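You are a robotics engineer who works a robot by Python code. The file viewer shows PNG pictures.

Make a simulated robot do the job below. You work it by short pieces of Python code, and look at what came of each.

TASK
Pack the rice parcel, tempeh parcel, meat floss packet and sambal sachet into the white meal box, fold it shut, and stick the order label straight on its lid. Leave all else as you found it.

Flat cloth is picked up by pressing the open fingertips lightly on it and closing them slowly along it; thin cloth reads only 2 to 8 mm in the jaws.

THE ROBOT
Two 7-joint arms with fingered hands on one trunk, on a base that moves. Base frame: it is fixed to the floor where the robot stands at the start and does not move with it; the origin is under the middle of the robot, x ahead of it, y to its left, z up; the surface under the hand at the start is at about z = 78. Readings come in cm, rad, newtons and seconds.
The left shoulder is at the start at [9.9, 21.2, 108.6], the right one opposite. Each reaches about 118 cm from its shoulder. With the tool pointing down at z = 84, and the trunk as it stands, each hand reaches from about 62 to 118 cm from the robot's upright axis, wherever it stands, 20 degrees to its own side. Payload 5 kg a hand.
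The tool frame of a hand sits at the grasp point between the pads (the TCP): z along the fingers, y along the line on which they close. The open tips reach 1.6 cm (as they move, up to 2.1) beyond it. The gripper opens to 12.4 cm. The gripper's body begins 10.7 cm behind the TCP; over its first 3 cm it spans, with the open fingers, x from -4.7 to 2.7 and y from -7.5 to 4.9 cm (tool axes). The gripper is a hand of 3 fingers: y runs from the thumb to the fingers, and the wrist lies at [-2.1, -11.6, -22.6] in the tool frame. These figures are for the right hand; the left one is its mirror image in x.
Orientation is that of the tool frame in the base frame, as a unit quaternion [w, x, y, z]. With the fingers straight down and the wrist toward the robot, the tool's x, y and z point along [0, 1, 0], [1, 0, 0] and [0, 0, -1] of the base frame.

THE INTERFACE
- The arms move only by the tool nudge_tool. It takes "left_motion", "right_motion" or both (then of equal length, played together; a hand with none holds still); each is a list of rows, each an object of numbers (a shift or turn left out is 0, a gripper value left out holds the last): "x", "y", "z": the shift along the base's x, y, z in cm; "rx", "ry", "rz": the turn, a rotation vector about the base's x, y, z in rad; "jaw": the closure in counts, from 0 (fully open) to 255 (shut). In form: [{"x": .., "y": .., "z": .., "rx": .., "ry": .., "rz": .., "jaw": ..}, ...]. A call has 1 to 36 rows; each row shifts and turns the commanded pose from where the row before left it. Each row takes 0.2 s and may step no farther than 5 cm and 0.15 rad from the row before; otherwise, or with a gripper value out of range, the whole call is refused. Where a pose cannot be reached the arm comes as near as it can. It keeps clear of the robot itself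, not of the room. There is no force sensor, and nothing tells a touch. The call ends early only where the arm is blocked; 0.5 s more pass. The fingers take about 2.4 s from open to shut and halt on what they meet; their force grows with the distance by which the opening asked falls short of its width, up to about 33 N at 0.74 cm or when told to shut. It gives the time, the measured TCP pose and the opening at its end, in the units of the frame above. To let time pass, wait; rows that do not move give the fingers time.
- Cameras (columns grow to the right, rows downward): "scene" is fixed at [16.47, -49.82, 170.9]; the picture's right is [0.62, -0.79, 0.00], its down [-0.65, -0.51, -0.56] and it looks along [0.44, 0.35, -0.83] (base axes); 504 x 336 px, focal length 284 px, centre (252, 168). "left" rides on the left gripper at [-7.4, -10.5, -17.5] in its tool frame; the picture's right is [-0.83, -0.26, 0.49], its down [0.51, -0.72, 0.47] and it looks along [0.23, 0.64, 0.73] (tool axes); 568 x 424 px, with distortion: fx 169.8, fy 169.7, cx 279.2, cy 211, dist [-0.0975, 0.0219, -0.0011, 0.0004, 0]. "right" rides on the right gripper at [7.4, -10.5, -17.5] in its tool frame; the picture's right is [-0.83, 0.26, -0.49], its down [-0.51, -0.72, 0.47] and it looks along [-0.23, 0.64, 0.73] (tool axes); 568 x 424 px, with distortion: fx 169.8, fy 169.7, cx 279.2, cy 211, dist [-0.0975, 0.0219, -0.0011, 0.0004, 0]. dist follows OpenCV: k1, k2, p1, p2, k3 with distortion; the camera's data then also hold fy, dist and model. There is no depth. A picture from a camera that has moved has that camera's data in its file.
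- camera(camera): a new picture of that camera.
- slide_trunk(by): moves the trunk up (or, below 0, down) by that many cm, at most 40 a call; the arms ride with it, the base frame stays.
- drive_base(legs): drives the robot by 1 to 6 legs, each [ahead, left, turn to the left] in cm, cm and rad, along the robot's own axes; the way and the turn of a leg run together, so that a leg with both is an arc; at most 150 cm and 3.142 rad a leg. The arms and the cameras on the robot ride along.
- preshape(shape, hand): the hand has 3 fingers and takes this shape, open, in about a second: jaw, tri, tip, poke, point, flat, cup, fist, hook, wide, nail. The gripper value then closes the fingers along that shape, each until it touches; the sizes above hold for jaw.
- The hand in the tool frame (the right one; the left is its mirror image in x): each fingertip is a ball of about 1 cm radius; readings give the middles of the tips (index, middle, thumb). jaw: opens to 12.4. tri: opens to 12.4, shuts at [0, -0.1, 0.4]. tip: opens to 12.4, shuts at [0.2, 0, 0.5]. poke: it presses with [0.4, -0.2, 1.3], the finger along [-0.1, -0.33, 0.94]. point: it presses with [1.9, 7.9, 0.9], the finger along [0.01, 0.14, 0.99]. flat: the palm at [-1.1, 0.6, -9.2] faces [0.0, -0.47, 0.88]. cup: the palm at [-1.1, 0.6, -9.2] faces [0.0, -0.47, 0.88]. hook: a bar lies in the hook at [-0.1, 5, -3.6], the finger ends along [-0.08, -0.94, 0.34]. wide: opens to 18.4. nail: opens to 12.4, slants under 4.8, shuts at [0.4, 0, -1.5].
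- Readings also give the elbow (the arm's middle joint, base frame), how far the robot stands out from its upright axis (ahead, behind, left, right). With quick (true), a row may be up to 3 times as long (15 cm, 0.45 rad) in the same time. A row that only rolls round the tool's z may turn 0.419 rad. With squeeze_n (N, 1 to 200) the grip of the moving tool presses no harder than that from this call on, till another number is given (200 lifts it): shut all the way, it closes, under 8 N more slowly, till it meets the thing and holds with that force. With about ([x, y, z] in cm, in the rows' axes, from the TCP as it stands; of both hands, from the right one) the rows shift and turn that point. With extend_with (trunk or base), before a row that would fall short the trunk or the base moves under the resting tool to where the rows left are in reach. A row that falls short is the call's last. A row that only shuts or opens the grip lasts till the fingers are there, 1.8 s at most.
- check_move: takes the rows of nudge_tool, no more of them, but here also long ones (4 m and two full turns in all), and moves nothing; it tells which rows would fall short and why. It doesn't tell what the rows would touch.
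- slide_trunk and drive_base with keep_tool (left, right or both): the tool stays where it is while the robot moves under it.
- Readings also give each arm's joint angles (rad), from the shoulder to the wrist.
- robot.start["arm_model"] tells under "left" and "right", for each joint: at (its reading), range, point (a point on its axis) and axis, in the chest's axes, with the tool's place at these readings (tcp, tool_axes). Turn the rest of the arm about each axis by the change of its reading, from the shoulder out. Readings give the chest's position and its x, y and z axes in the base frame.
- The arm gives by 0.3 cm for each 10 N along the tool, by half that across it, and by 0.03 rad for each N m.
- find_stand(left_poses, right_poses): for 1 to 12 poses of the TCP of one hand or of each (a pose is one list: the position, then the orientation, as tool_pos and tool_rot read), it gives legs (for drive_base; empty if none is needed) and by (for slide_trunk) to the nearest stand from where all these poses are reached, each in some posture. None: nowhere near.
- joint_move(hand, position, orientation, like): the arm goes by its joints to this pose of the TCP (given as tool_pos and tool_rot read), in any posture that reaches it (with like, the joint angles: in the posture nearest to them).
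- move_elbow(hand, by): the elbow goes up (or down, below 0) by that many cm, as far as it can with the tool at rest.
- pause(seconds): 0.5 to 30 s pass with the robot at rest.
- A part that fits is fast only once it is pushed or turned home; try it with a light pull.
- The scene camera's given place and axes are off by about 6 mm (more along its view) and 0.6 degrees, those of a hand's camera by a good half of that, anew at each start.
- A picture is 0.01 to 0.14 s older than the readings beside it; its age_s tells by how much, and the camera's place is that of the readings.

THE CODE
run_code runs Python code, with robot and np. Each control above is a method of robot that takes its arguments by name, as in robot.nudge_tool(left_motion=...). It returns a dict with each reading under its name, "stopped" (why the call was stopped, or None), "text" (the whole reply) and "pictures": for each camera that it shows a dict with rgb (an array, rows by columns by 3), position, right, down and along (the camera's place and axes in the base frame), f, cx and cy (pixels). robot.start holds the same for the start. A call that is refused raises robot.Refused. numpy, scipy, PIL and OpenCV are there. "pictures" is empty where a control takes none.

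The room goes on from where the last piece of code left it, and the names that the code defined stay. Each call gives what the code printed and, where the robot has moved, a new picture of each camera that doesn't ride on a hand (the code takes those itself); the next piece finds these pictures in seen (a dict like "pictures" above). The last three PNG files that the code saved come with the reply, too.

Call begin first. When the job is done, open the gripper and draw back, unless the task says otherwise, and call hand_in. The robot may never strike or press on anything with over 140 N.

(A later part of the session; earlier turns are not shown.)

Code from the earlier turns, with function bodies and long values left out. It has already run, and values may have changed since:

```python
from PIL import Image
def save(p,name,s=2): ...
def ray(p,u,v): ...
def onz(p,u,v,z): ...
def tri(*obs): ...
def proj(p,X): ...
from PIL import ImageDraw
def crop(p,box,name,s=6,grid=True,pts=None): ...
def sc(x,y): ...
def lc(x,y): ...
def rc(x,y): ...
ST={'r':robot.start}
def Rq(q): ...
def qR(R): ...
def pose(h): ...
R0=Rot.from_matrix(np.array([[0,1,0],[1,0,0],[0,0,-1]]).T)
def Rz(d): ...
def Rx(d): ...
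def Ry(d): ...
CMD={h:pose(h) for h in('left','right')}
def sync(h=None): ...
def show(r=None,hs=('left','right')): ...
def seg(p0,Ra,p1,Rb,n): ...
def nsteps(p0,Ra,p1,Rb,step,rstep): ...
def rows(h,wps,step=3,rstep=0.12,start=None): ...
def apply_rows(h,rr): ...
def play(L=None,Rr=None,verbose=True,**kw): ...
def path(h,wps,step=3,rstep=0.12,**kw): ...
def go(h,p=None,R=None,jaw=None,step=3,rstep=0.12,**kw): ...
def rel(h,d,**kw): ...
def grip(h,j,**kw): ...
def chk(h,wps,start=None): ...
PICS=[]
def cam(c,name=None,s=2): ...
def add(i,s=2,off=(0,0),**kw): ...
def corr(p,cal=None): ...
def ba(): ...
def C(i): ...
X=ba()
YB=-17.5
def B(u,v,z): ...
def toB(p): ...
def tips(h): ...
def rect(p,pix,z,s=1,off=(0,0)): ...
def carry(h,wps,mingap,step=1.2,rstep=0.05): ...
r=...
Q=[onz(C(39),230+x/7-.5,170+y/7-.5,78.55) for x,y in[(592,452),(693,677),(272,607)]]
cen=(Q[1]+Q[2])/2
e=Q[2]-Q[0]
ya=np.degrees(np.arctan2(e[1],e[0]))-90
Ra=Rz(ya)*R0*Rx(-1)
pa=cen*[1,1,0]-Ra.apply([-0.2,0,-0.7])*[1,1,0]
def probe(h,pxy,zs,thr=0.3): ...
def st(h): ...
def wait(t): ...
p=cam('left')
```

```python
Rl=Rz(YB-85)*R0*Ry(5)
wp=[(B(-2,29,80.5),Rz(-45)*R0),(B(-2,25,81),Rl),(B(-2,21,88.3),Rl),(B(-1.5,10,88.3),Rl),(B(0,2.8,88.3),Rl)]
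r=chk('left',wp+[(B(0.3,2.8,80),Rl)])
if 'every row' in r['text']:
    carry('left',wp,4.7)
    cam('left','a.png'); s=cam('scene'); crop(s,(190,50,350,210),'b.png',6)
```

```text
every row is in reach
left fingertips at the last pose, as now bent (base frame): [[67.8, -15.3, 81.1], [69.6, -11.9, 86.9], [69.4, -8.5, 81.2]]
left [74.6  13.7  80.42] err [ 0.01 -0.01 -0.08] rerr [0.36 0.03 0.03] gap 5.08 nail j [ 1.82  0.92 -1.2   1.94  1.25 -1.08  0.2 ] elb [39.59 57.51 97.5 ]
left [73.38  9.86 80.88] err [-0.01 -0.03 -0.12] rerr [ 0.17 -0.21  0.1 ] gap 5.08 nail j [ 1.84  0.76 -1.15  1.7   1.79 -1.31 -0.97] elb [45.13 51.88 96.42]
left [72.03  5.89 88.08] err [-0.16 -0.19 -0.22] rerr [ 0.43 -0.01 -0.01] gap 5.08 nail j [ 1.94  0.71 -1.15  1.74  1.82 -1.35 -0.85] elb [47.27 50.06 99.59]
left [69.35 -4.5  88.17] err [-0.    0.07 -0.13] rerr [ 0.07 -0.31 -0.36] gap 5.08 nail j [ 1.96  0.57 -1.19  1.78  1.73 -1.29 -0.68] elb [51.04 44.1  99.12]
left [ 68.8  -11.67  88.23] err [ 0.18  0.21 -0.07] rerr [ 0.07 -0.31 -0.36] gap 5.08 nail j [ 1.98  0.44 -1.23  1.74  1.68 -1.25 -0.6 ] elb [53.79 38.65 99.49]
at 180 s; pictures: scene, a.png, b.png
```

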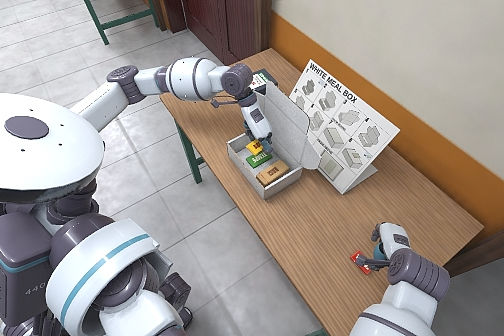

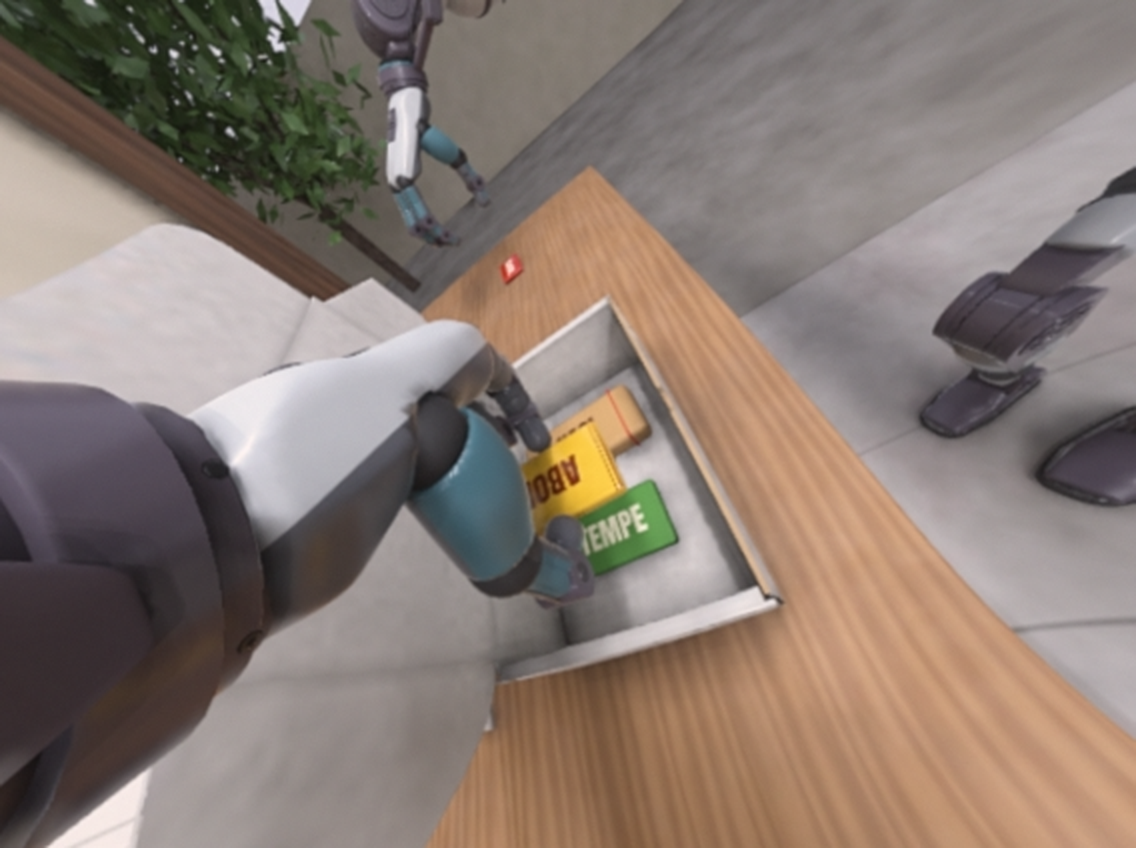

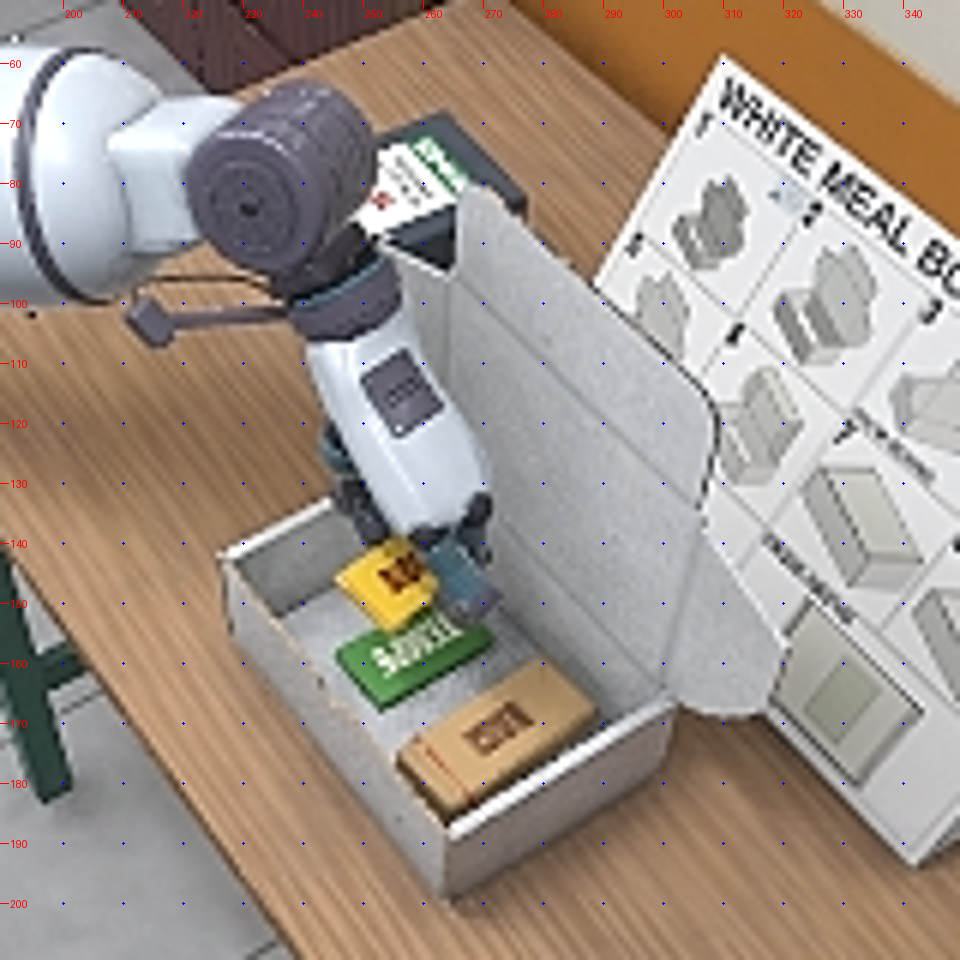

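```python
go('left',B(0.4,2.9,82),step=1.2)
go('left',B(0.4,2.9,80.2),step=0.6); st('left')
cam('left','a.png')
grip('left',128,squeeze_n=200); wait(0.5); st('left')
path('left',[(B(0.3,2.9,83),None),(B(-1.5,3,91),None)],step=1.2)
cam('left','b.png')
path('left',[(B(-3,24,93),None)],step=3)
```

```text
left [ 69.05 -11.86  81.76] err [ 0.02  0.05 -0.24] rerr [-0.05 -0.3  -0.26] gap 5.04 nail j [ 1.92  0.45 -1.26  1.72  1.63 -1.2  -0.64] elb [53.45 38.64 96.41]
left [ 69.09 -11.93  80.07] err [ 0.06 -0.02 -0.13] rerr [-0.06 -0.41 -0.26] gap 5.04 nail j [ 1.89  0.45 -1.27  1.72  1.61 -1.18 -0.65] elb [52.66 38.68 95.28]
5.04 [[-0.29, 3.29, -1.3], [1.33, -0.31, -6.94], [-0.16, -3.48, -1.44]] 80.07 80.2 [81.34 87.1  81.49]
left [ 69.09 -11.9   80.08] err [ 0.06  0.01 -0.12] rerr [ 0.06 -0.31 -0.14] gap 6.15 nail j [ 1.89  0.45 -1.27  1.72  1.61 -1.18 -0.66] elb [52.91 38.71 95.02]
6.15 [[-0.07, 3.97, -0.36], [1.35, -0.38, -5.82], [0.04, -4.21, -0.54]] 80.06 80.2 [80.4  85.98 80.61]
left [ 67.21 -11.19  90.87] err [-0.04  0.05 -0.13] rerr [-0.06 -0.41 -0.37] gap 6.14 nail j [ 2.01  0.46 -1.21  1.77  1.7  -1.27 -0.56] elb [ 53.56  39.44 100.77]
left [72.33  9.37 92.91] err [ 0.2   0.13 -0.09] rerr [-0.05 -0.3  -0.26] gap 6.14 nail j [ 1.98  0.76 -1.1   1.73  1.89 -1.42 -0.87] elb [ 46.18  51.88 101.65]
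at 189 s; pictures: scene, a.png, b.png
```

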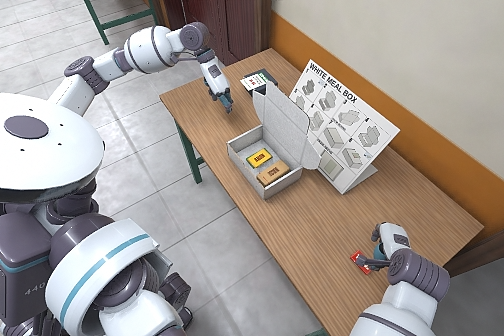

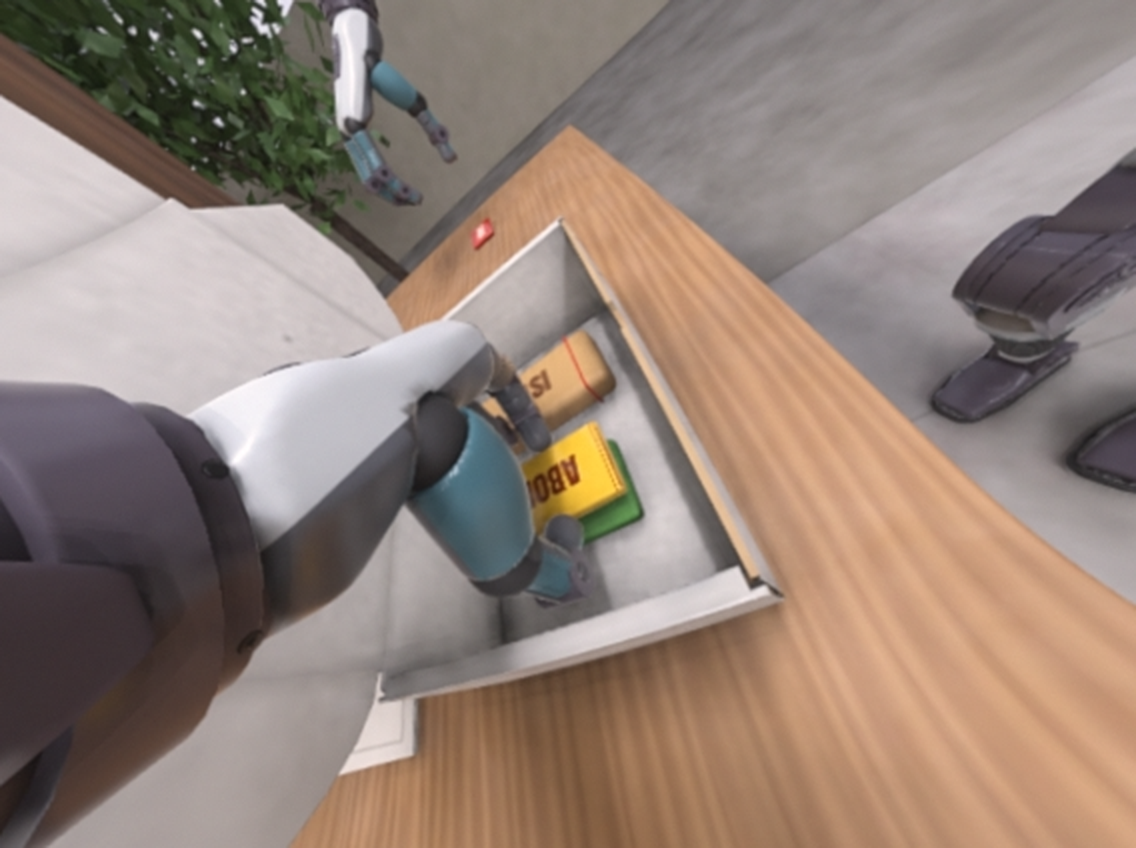

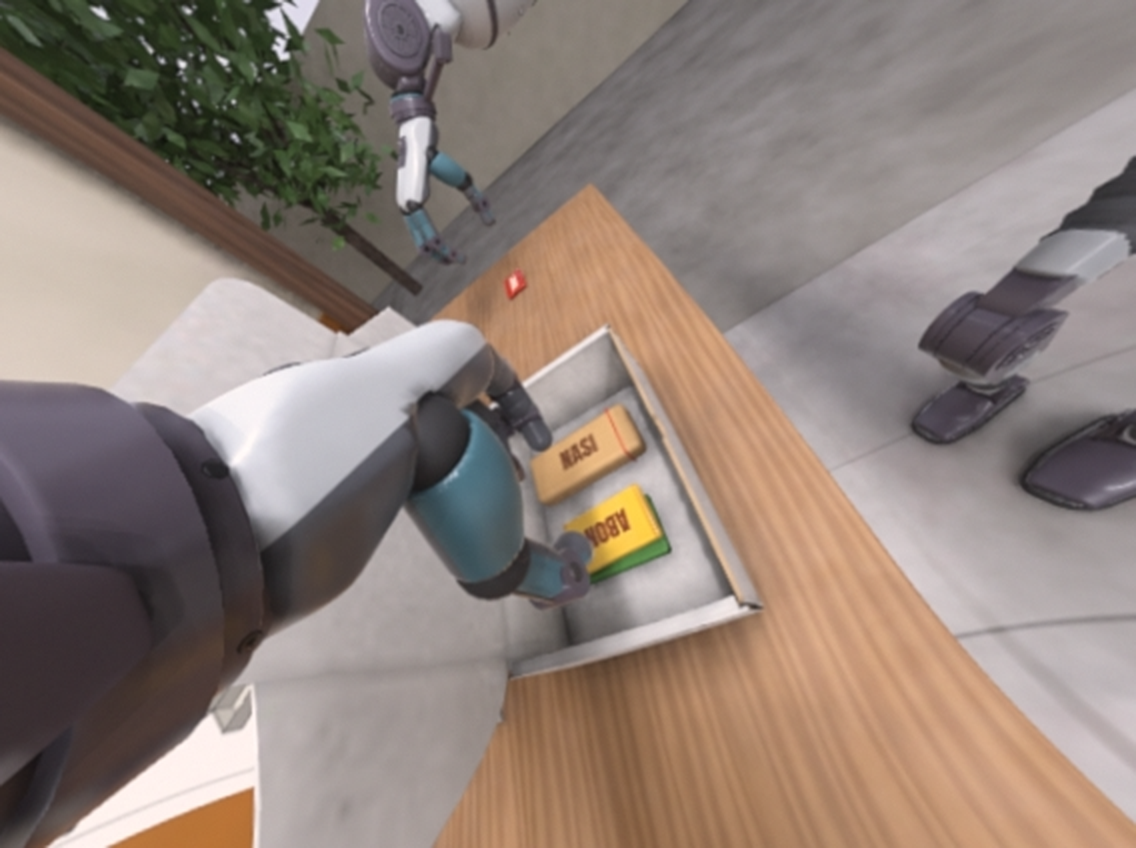

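```python
r=robot.preshape(shape='nail',hand='right'); ST['r']=r
grip('right',152,squeeze_n=200)
Rs=Rz(-14.4)*R0*Rx(-1)
go('right',(58.1,-62.6,84),Rs,step=2); st('right')
p=cam('right'); crop(p,(190,170,330,320),'b.png',7,pts=[X['s'+c]*[1,1,0]+[0,0,78.4] for c in 'ABCD']); print(p['id'])
```

```text
right [ 57.94 -61.78  89.82] err [-0.16  0.12 -0.18] rerr [ 0.45 -0.35 -0.37] gap 5.14 nail j [ 2.17  1.79 -1.46  1.91  1.71 -1.   -0.16] elb [  2.81 -68.65 108.77]
right [ 57.82 -62.66  84.02] err [-0.28 -0.06  0.02] rerr [ 0.16 -0.41 -0.39] gap 5.04 nail j [ 2.08  1.82 -1.5   2.05  1.2  -0.93  0.63] elb [  1.71 -68.48 109.04]
5.04 [[0.24, 3.44, -1.29], [-1.28, -0.5, -5.6], [0.23, -3.59, -1.53]] 84.02 84.0 [85.39 89.6  85.47]
47
at 193 s; pictures: scene, b.png
```

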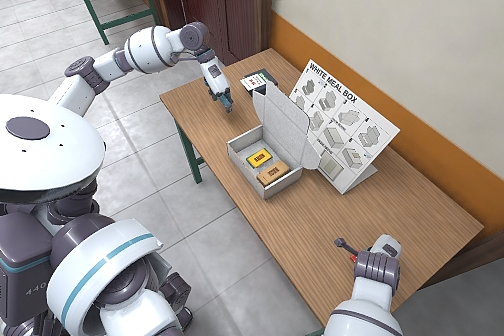

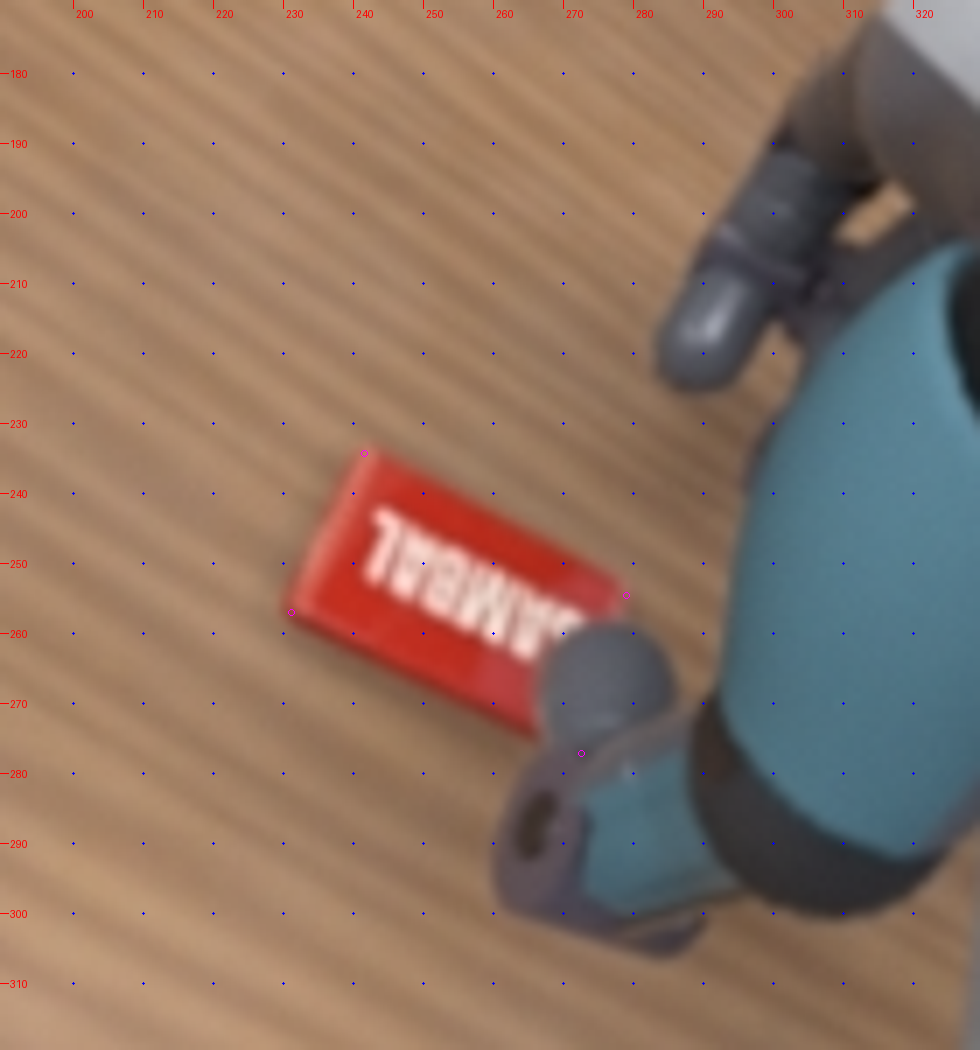

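```python
ps=np.array([58.25,-61.9,0])-Rs.apply([0.3,-0.05,-1.4])*[1,1,0]
go('right',ps+[0,0,79],step=1.5)
probe('right',ps,(78.2,77.9,77.7,77.5),thr=0.2)
z=pose('right')[0][2]
go('right',ps+[0,0,z-0.08],verbose=False)
grip('right',255,squeeze_n=5,verbose=False); wait(1.0); st('right')
p=cam('right'); crop(p,(190,170,330,320),'a.png',6)
go('right',ps+[0,0,80.2],step=0.8,verbose=False); st('right')
wait(1.5); st('right')
p=cam('right'); crop(p,(190,170,330,320),'b.png',6)
```

```text
right [ 57.86 -62.39  78.98] err [-0.39 -0.18 -0.02] rerr [ 0.09 -0.32 -0.39] gap 5.04 nail j [ 2.02  1.79 -1.59  2.04  1.09 -0.82  0.71] elb [  2.68 -68.67 109.84]
78.2 [-0.28  0.03  0.09] [ 0.25 -0.34 -0.39] [[0.24, 3.44, -1.29], [-1.28, -0.5, -5.6], [0.23, -3.59, -1.53]] [79.66 83.87 79.74]
77.9 [-0.33 -0.17  0.27] [ 0.09 -0.32 -0.39] [[0.24, 3.44, -1.29], [-1.28, -0.5, -5.6], [0.23, -3.59, -1.53]] [79.54 83.75 79.62]
3.25 [[0.38, 2.64, -1.37], [-1.25, -0.38, -6.83], [0.33, -2.87, -1.65]] 78.12 78.09 [79.55 84.94 79.71]
3.25 [[0.38, 2.64, -1.37], [-1.25, -0.38, -6.83], [0.33, -2.87, -1.65]] 80.27 80.2 [81.7  87.09 81.85]
3.25 [[0.38, 2.64, -1.37], [-1.22, -0.32, -6.95], [0.33, -2.87, -1.65]] 80.28 80.2 [81.71 87.22 81.86]
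at 201 s; pictures: scene, a.png, b.png
```

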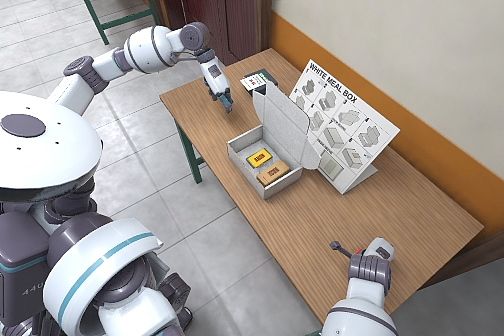

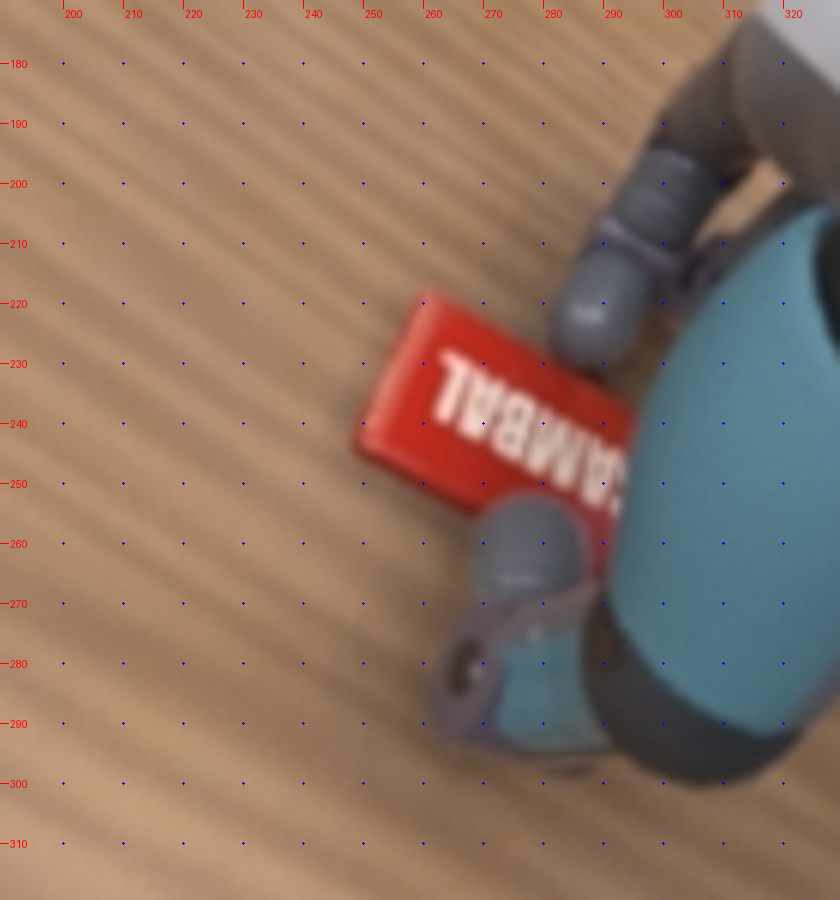

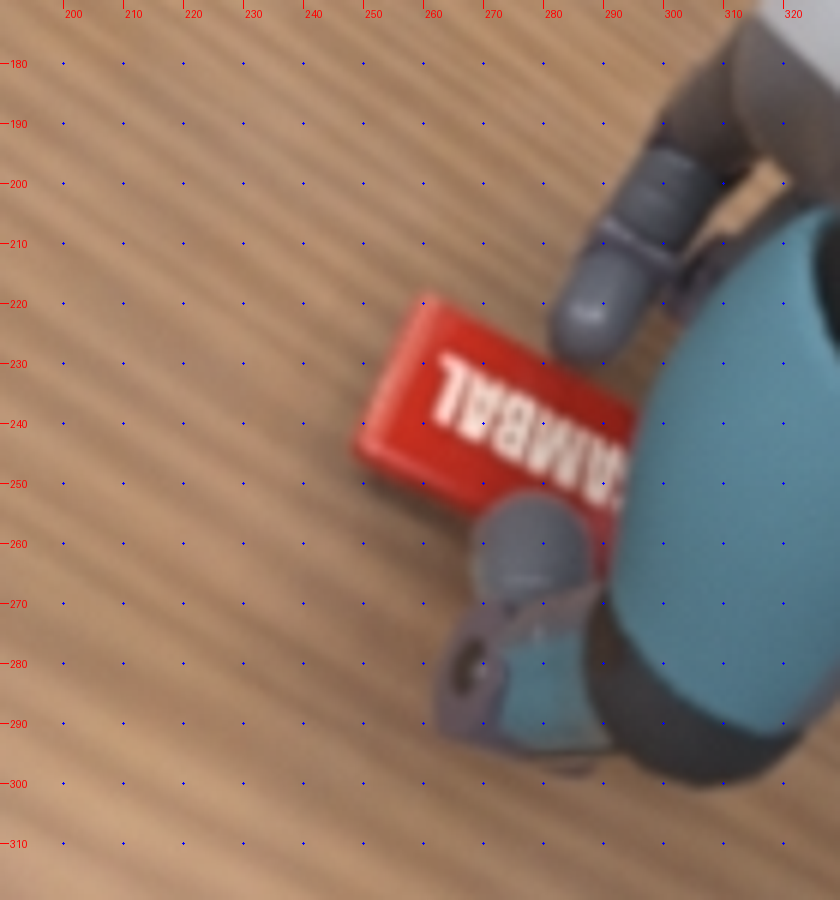

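```python
Rp_=Rz(YB+87)*R0*Ry(-4)
wp=[((58,-52,81),Rz(30)*R0),(B(-1.5,-28,81),Rp_),(B(-1.5,-22,88.3),Rp_),(B(-1.5,-12,88.3),Rp_),(B(0,-3.9,88.3),Rp_)]
r=chk('right',wp+[(B(0.3,-3.9,81),Rp_)])
if 'every row' in r['text']:
    carry('right',wp,2.9)
    cam('right','a.png')
```

```text
every row is in reach
right fingertips at the last pose, as now bent (base frame): [[67.2, -15.7, 82.4], [67.3, -18.9, 88.0], [65.3, -20.9, 82.6]]
right [ 57.85 -51.88  80.87] err [-0.15  0.12 -0.13] rerr [ 0.32 -0.58 -0.41] gap 3.25 nail j [ 1.99  1.74 -1.49  2.03  1.73 -0.8  -0.3 ] elb [  5.88 -68.7  109.49]
right [ 57.68 -40.79  81.17] err [-0.25  0.02  0.17] rerr [ 0.56  0.29 -0.46] gap 3.25 nail j [ 1.97  1.57 -1.44  2.05  1.98 -0.98 -0.91] elb [ 13.36 -69.23 108.1 ]
right [ 59.4  -34.77  88.32] err [-0.33  0.31  0.02] rerr [ 0.45  0.31 -0.47] gap 3.25 nail j [ 2.03  1.48 -1.34  2.09  1.93 -1.06 -0.69] elb [ 17.84 -68.51 108.25]
right [ 62.45 -25.37  88.42] err [-0.29  0.18  0.12] rerr [ 0.44  0.31 -0.36] gap 3.25 nail j [ 2.05  1.29 -1.35  2.12  1.79 -1.03 -0.46] elb [ 26.15 -66.05 107.31]
right [ 66.14 -18.17  88.3 ] err [-0.46  0.1  -0.  ] rerr [ 0.44  0.31 -0.36] gap 3.25 nail j [ 2.06  1.12 -1.36  2.06  1.69 -1.03 -0.32] elb [ 33.84 -62.47 106.3 ]
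at 214 s; pictures: scene, a.png
```

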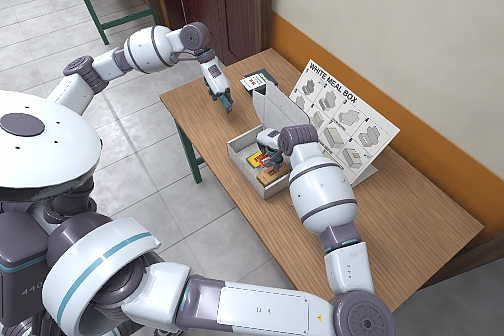

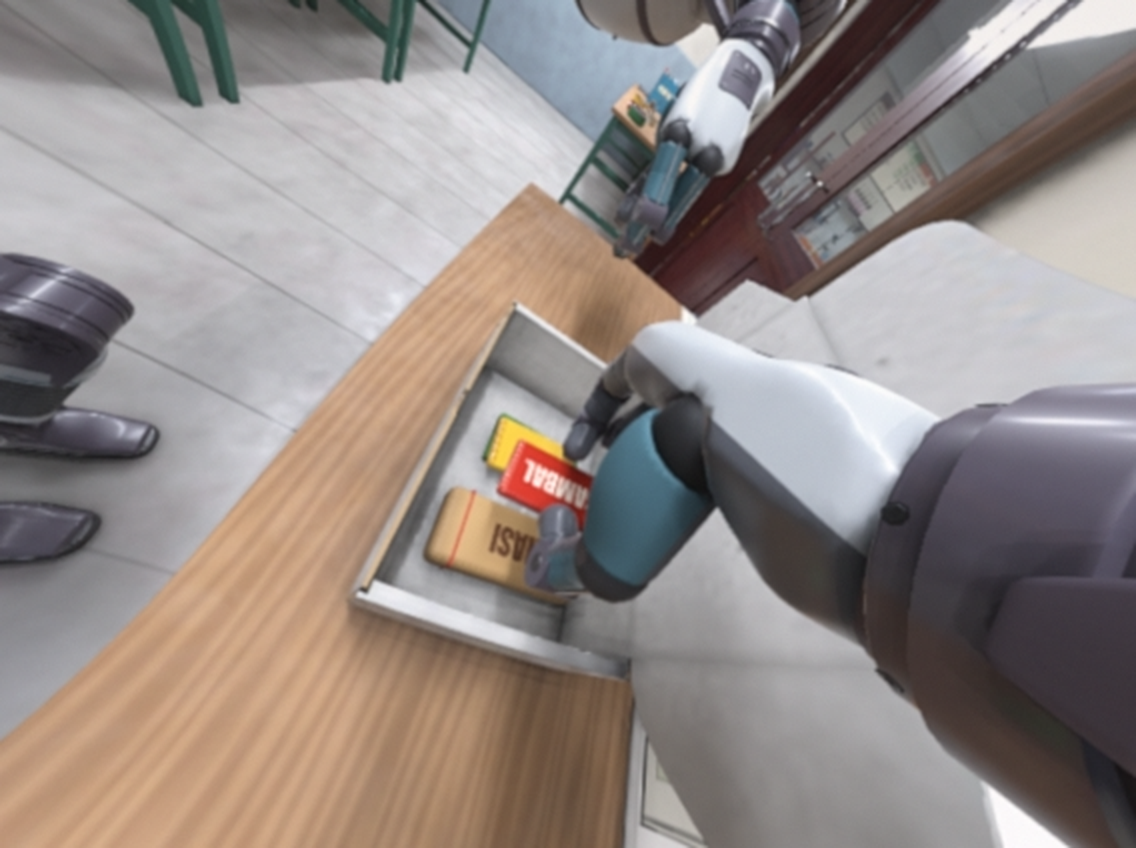

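```python
go('right',B(0.6,-4.1,83),step=1.2)
go('right',B(0.6,-4.1,81.1),step=0.6); st('right')
grip('right',155,squeeze_n=200); wait(0.5); st('right')
path('right',[(B(0.5,-4.1,84),None),(B(-1.5,-4,91),None)],step=1.2)
path('right',[(B(-4,-24,93),None),(B(0,-27,96),Rz(YB+60)*Ry(10)*R0)],step=3)
p=cam('right','a.png'); print(p['id'])
go('left',B(0,27,96),Rz(YB-60)*Ry(10)*R0)
p=cam('left','b.png'); print(p['id'])
s=cam('scene'); crop(s,(220,70,340,210),'c.png',8)
```

```text
right [ 66.74 -18.41  82.81] err [-0.38  0.23 -0.19] rerr [ 0.53  0.17 -0.35] gap 3.25 nail j [ 1.98  1.11 -1.38  2.04  1.63 -0.96 -0.35] elb [ 33.57 -62.62 104.19]
right [ 66.91 -18.42  81.06] err [-0.21  0.22 -0.04] rerr [ 0.53  0.17 -0.35] gap 3.25 nail j [ 1.99  1.12 -1.43  2.04  1.62 -0.93 -0.36] elb [ 33.74 -62.69 104.14]
3.25 [[0.38, 2.64, -1.37], [-1.22, -0.32, -6.95], [0.24, -2.84, -1.59]] 81.06 81.09999999999998 [82.42 88.07 82.61]
right [ 66.91 -18.43  81.09] err [-0.21  0.21 -0.01] rerr [ 0.53  0.17 -0.35] gap 4.87 nail j [ 1.99  1.12 -1.43  2.04  1.62 -0.93 -0.36] elb [ 33.74 -62.69 104.14]
4.87 [[0.31, 3.41, -1.33], [-1.24, -0.5, -5.73], [0.35, -3.51, -1.59]] 81.09 81.09999999999998 [82.42 86.88 82.63]
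right [ 64.7  -17.74  91.02] err [-0.44  0.18  0.02] rerr [ 0.54  0.17 -0.46] gap 4.87 nail j [ 2.09  1.13 -1.33  2.1   1.71 -1.07 -0.28] elb [ 33.4  -62.73 107.12]
right [ 59.22 -40.2   96.13] err [-0.44  0.1   0.13] rerr [ 0.78 -0.14 -0.37] gap 4.87 nail j [ 2.06  1.47 -1.17  2.07  1.75 -1.33 -0.13] elb [ 17.77 -68.61 109.48]
51
left [76.16 11.22 95.98] err [ 0.26  0.02 -0.02] rerr [ 0.04  0.08 -0.16] gap 6.14 nail j [ 2.08  0.71 -1.17  1.65  1.7  -1.47 -0.42] elb [ 48.14  50.01 106.19]
52
at 225 s; pictures: scene, a.png, b.png, c.png
```

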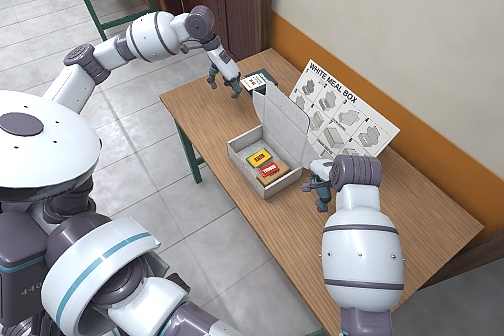

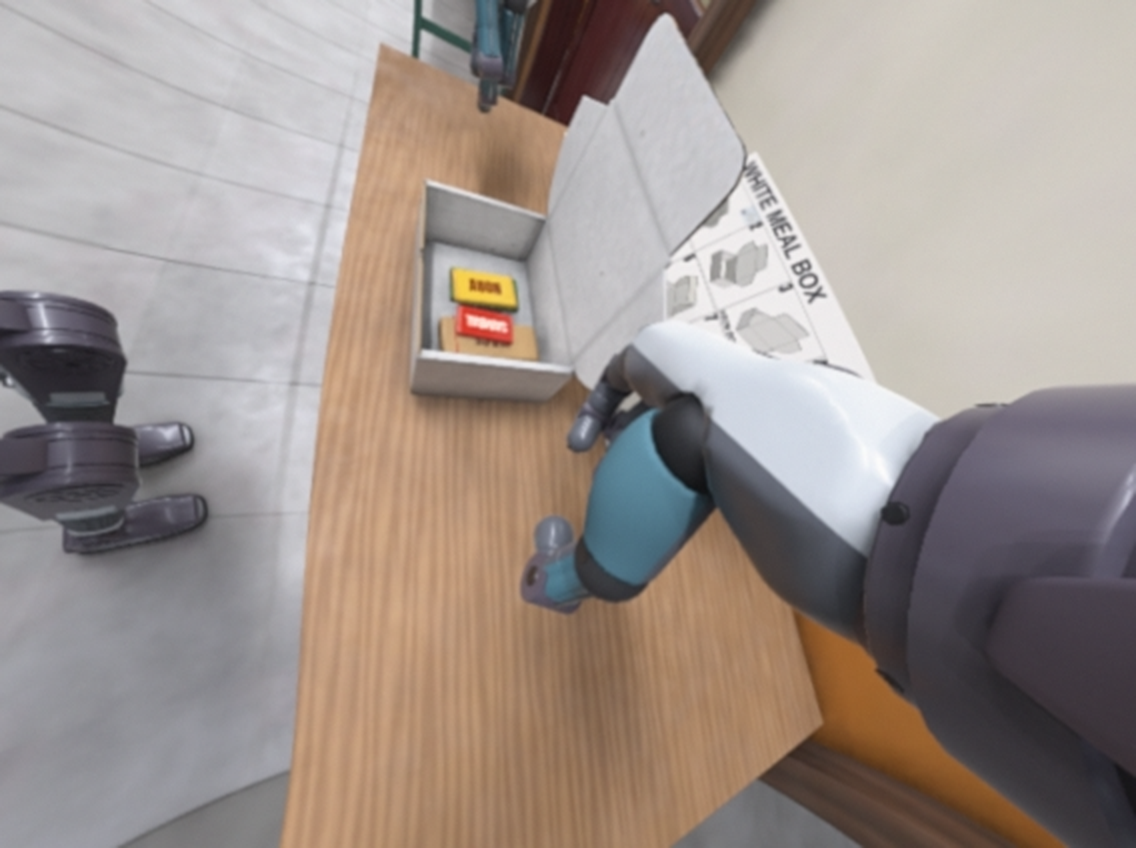

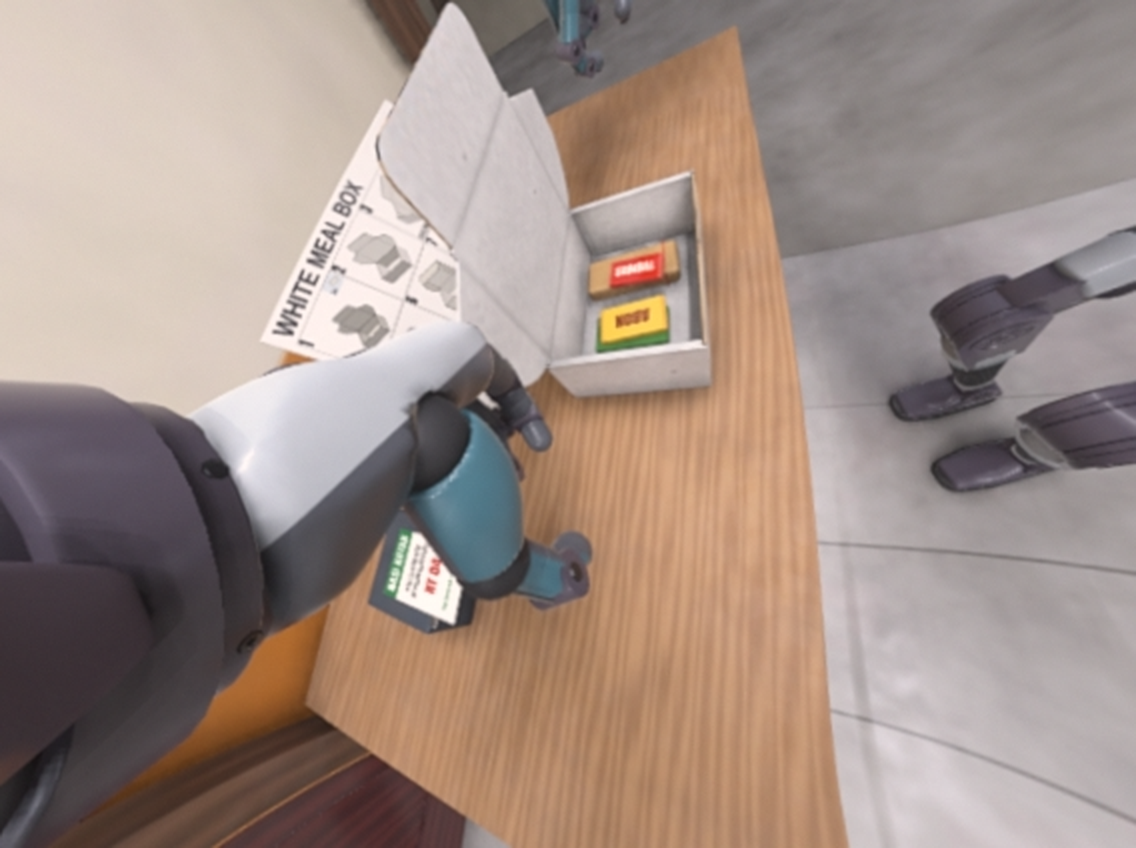

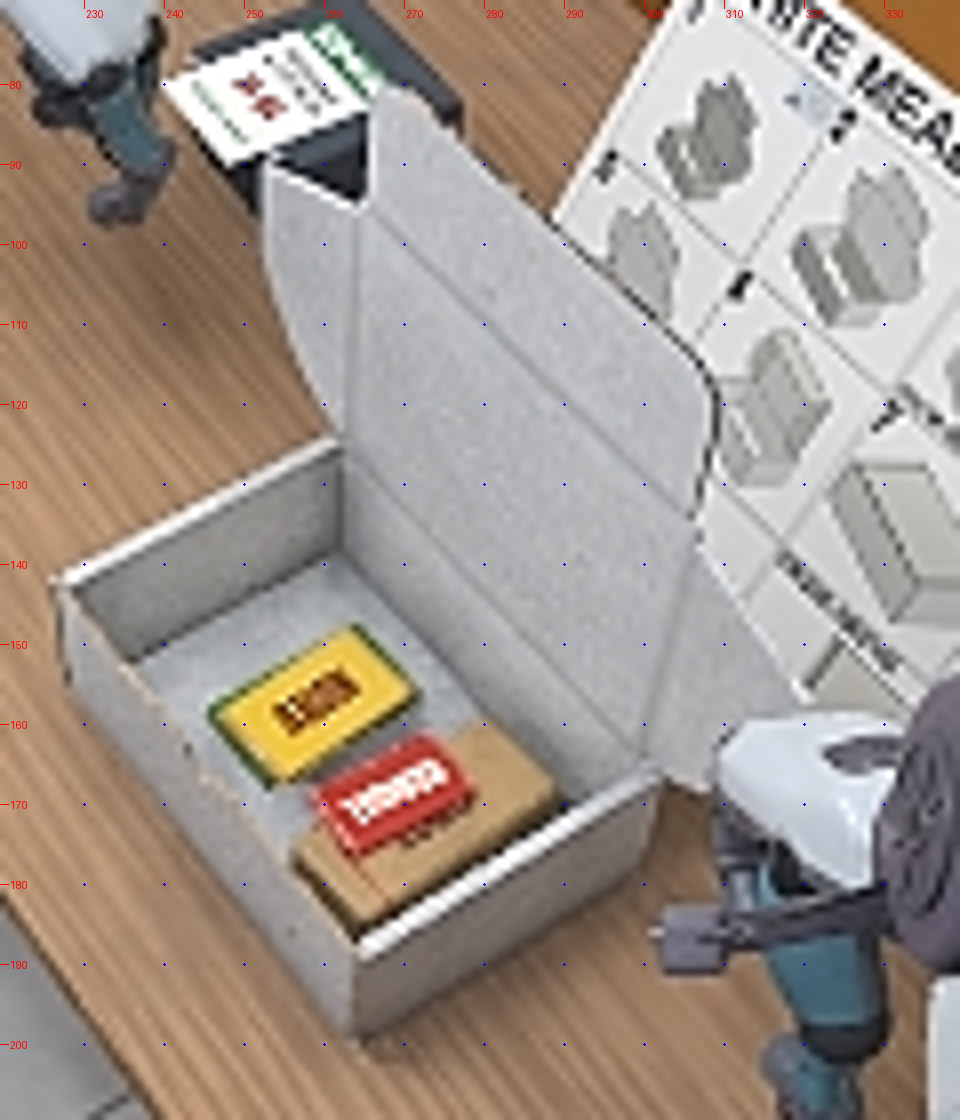

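```python
crop(PICS[51],(195,0,385,210),'a.png',6)
crop(PICS[52],(180,0,370,210),'b.png',6)
```

```text
at 225 s; pictures: a.png, b.png
```

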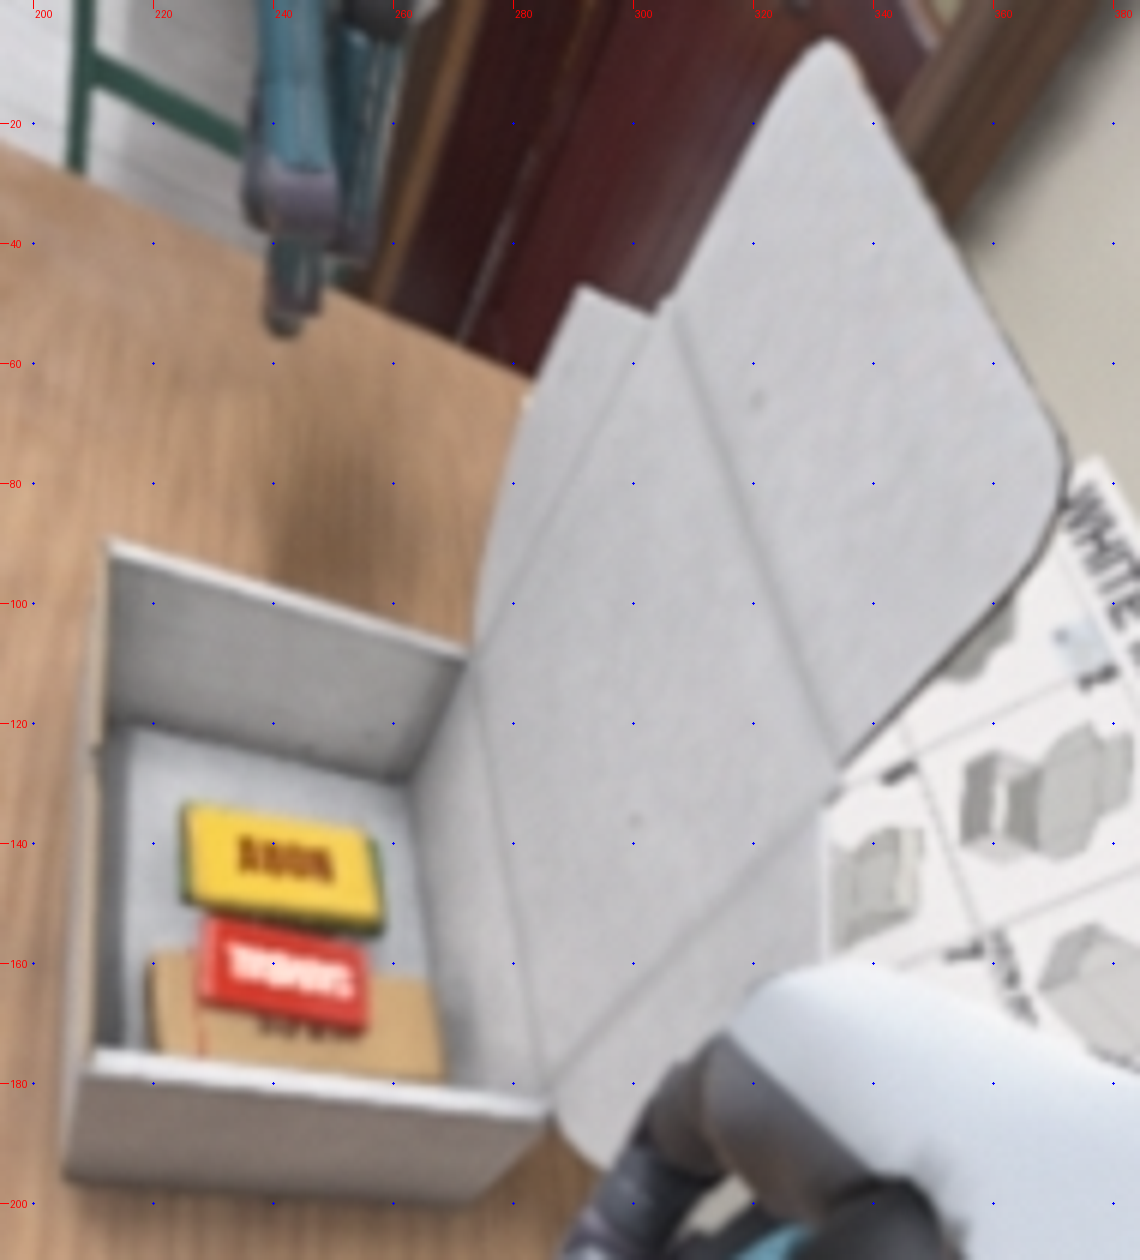

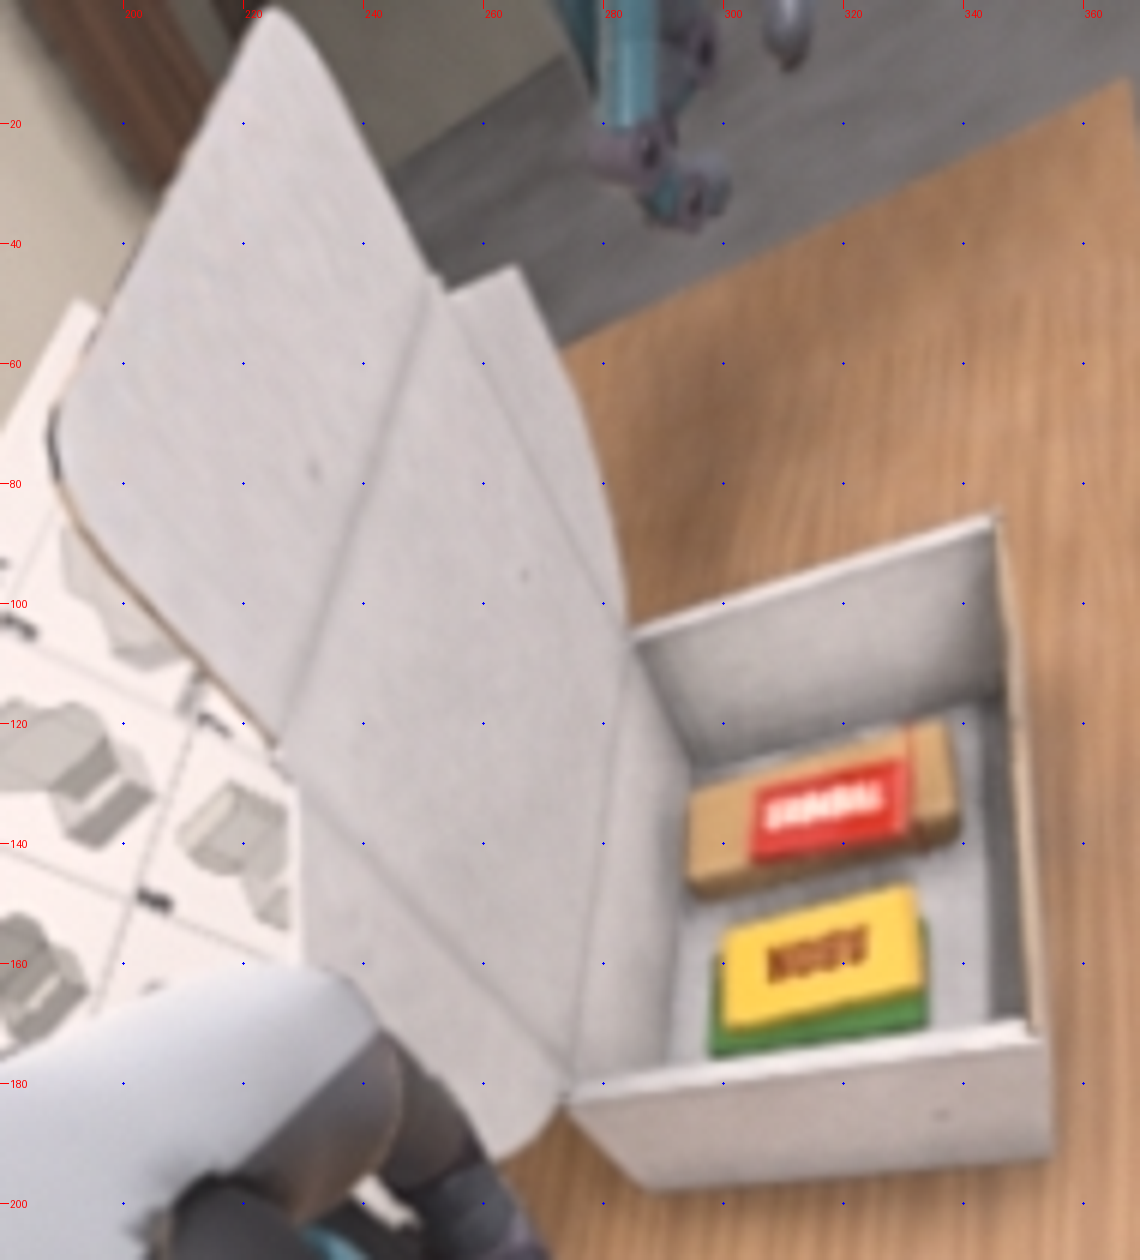

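```python
def o(i,x,y,s,off): return (C(i),off[0]+x/s-.5,off[1]+y/s-.5)
A_=lambda x,y:o(51,x,y,6,(195,0)); B_=lambda x,y:o(52,x,y,6,(180,0)); S_=lambda x,y:o(53,x,y,8,(220,70))
pts=dict(FL=[A_(107,538),B_(1047,1043),S_(53,580)],FR=[A_(80,1073),B_(998,511),S_(360,960)],BR=[A_(551,1119),B_(632,630),S_(662,772)],BL=[A_(470,652),B_(560,1104),S_(335,432)],
 ffL=[A_(672,302),B_(279,748),S_(366,205)],ffR=[A_(838,768),B_(428,275),S_(693,520)],
 sfL=[A_(651,318),B_(297,785),S_(357,208)],sfR=[A_(820,808),B_(447,296),S_(697,545)],
 tipL=[A_(580,285),S_(264,160)],tipR=[B_(517,263),S_(815,697)],
 spot1=[A_(757,400),B_(314,467),S_(490,294)],spot2=[A_(635,820),B_(524,574)],
 hR=[A_(547,1090),B_(627,650),S_(645,757)],hL=[A_(473,678),B_(570,1072),S_(348,448)])
Y={k:tri(*v) for k,v in pts.items()}
for k,(x,e) in Y.items(): print(k,x,toB(x),e)
# outlines on lid plane u=const
def onu(ob,u):
    p,d=ray(*ob); p=toB(p); d=Rz(-YB).apply(d); return p+d*(u-p[0])/d[0]
print('front flap');
for xy in [(790,75),(828,38),(862,85),(960,260),(1060,435),(1068,480),(1030,575)]: print(onu(A_(*xy),7.2))
print('right flap')
for xy in [(815,697),(800,740),(780,788),(740,798),(690,792),(660,775)]: print(onu(S_(*xy),7.8))
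```

```text
FL [63.22 -0.51 86.45] [-8.57 12.02 86.45] [0.21, 0.25, 0.05]
FR [ 55.89 -24.29  86.49] [ -8.41 -12.86  86.49] [0.1, 0.03, 0.11]
BR [ 71.44 -29.07  86.74] [  7.86 -12.75  86.74] [0.06, 0.22, 0.19]
BL [78.84 -5.4  86.52] [ 7.8  12.06 86.52] [0.07, 0.06, 0.04]
ffL [ 78.24  -6.96 102.52] [  7.69  10.38 102.52] [0.13, 0.11, 0.02]
ffR [ 71.84 -27.55 102.67] [  7.78 -11.18 102.67] [0.02, 0.03, 0.02]
sfL [ 78.34  -6.36 101.75] [  7.61  10.99 101.75] [0.02, 0.13, 0.13]
sfR [ 71.66 -28.05 101.74] [  7.76 -11.7  101.74] [0.07, 0.05, 0.02]
tipL [80.59  0.61 99.2 ] [ 7.66 18.31 99.2 ] [0.11, 0.11]
tipR [ 69.59 -34.89  99.37] [  7.84 -18.85  99.37] [0.29, 0.29]
spot1 [ 75.57 -15.16 104.24] [  7.62   1.77 104.24] [0.04, 0.07, 0.03]
spot2 [ 73.31 -22.55  94.86] [ 7.68 -5.96 94.86] [0.08, 0.08]
hR [ 71.86 -27.95  86.65] [  7.92 -11.55  86.65] [0.06, 0.13, 0.07]
hL [78.39 -6.69 86.39] [ 7.75 10.69 86.39] [0.2, 0.08, 0.23]
front flap
[  7.2    9.12 108.95]
[  7.2    8.02 110.1 ]
[  7.2    4.96 110.27]
[  7.2   -3.34 110.3 ]
[  7.2   -9.83 110.33]
[  7.2  -10.89 110.09]
[  7.2  -11.97 108.73]
right flap
[  7.8  -19.    99.96]
[  7.8  -19.    97.07]
[  7.8  -18.86  93.47]
[  7.8  -17.17  90.59]
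[  7.8  -14.6   87.82]
[  7.8  -12.78  86.89]
at 225 s; pictures: none, as the robot has not moved
```

```python
OB=B(-0.32,-0.38,0); YB=-17.3
HU,HZ,LL,LW,FW,FL_=8.1,86.55,16.05,11.3,10.8,7.7
def boxmodel(lid=90,aL=0,aR=0,aF=0):
    # returns polylines in base frame; lid: angle from shut
    t=np.radians(lid); e=np.array([-np.cos(t),0,np.sin(t)]); n=np.array([-np.sin(t),0,-np.cos(t)]); H=np.array([HU,0,HZ]); V=np.array([0,1.,0])
    L=[]
    for z in(78,86.5): L.append([(-8.15,-12.43,z),(8.15,-12.43,z),(8.15,12.43,z),(-8.15,12.43,z),(-8.15,-12.43,z)])
    L.append([H+V*LW,H+V*LW+e*LL,H-V*LW+e*LL,H-V*LW])
    for s,a in((1,aL),(-1,aR)):
        d=s*V*np.cos(np.radians(a))+n*np.sin(np.radians(a))
        L.append([H+s*V*LW+e*h+d*w for h,w in[(15.2,0),(12.8,7.35),(6.9,7.3),(4,5.6),(1.3,3),(0.3,1.2),(0.1,0)]])
    d=e*np.cos(np.radians(aF))+n*np.sin(np.radians(aF))
    L.append([H+e*LL+V*v+d*w for v,w in[(FW,0),(FW,5.7),(FW-.6,7.1),(FW-2,FL_),(-FW+2,FL_),(-FW+.6,7.1),(-FW,5.7),(-FW,0)]])
    return [np.array([B(*q) for q in l]) for l in L]
def overlay(p,box,name,s,lines,pts=None):
    crop(p,box,name,s,pts=pts); im=Image.open(name); d=ImageDraw.Draw(im)
    for l in lines:
        l=np.concatenate([np.linspace(a,b,6) for a,b in zip(l[:-1],l[1:])])
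        uv=(proj(p,l)-box[:2]+.5)*s; d.line([tuple(x) for x in uv],fill='cyan',width=1)
    im.save(name)
overlay(C(53),(220,70,340,210),'c.png',7,boxmodel())
for h in('left','right'):
    ST['r']=robot.preshape(shape='point',hand=h); print(ST['r'][h+'_fingertips'])
go('right',B(-8,-22,100),Rz(YB+20)*R0)
go('left',B(-8,22,100),Rz(YB-20)*R0)
p=cam('right','a.png'); p=cam('left','b.png')
```

```text
[[-1.9, 8.09, -0.16], [1.38, -0.82, -6.73], [-2.42, 4.04, -3.39]]
[[1.86, 8.22, -0.1], [-1.42, -0.98, -6.8], [2.46, 3.99, -3.34]]
right [ 52.73 -33.48 100.21] err [-0.45 -0.03  0.21] rerr [ 0.09 -0.4  -0.59] gap 11.91 point j [ 2.1   1.55 -1.06  2.47  1.39 -1.41  0.9 ] elb [ 13.86 -68.94 110.47]
left [66.51  8.55 99.85] err [ 0.25 -0.01 -0.15] rerr [ 0.05 -0.36  0.17] gap 11.89 point j [ 2.11  0.88 -1.15  2.14  1.35 -1.36  0.6 ] elb [ 42.87  55.92 107.65]
at 232 s; pictures: scene, c.png, a.png, b.png
```

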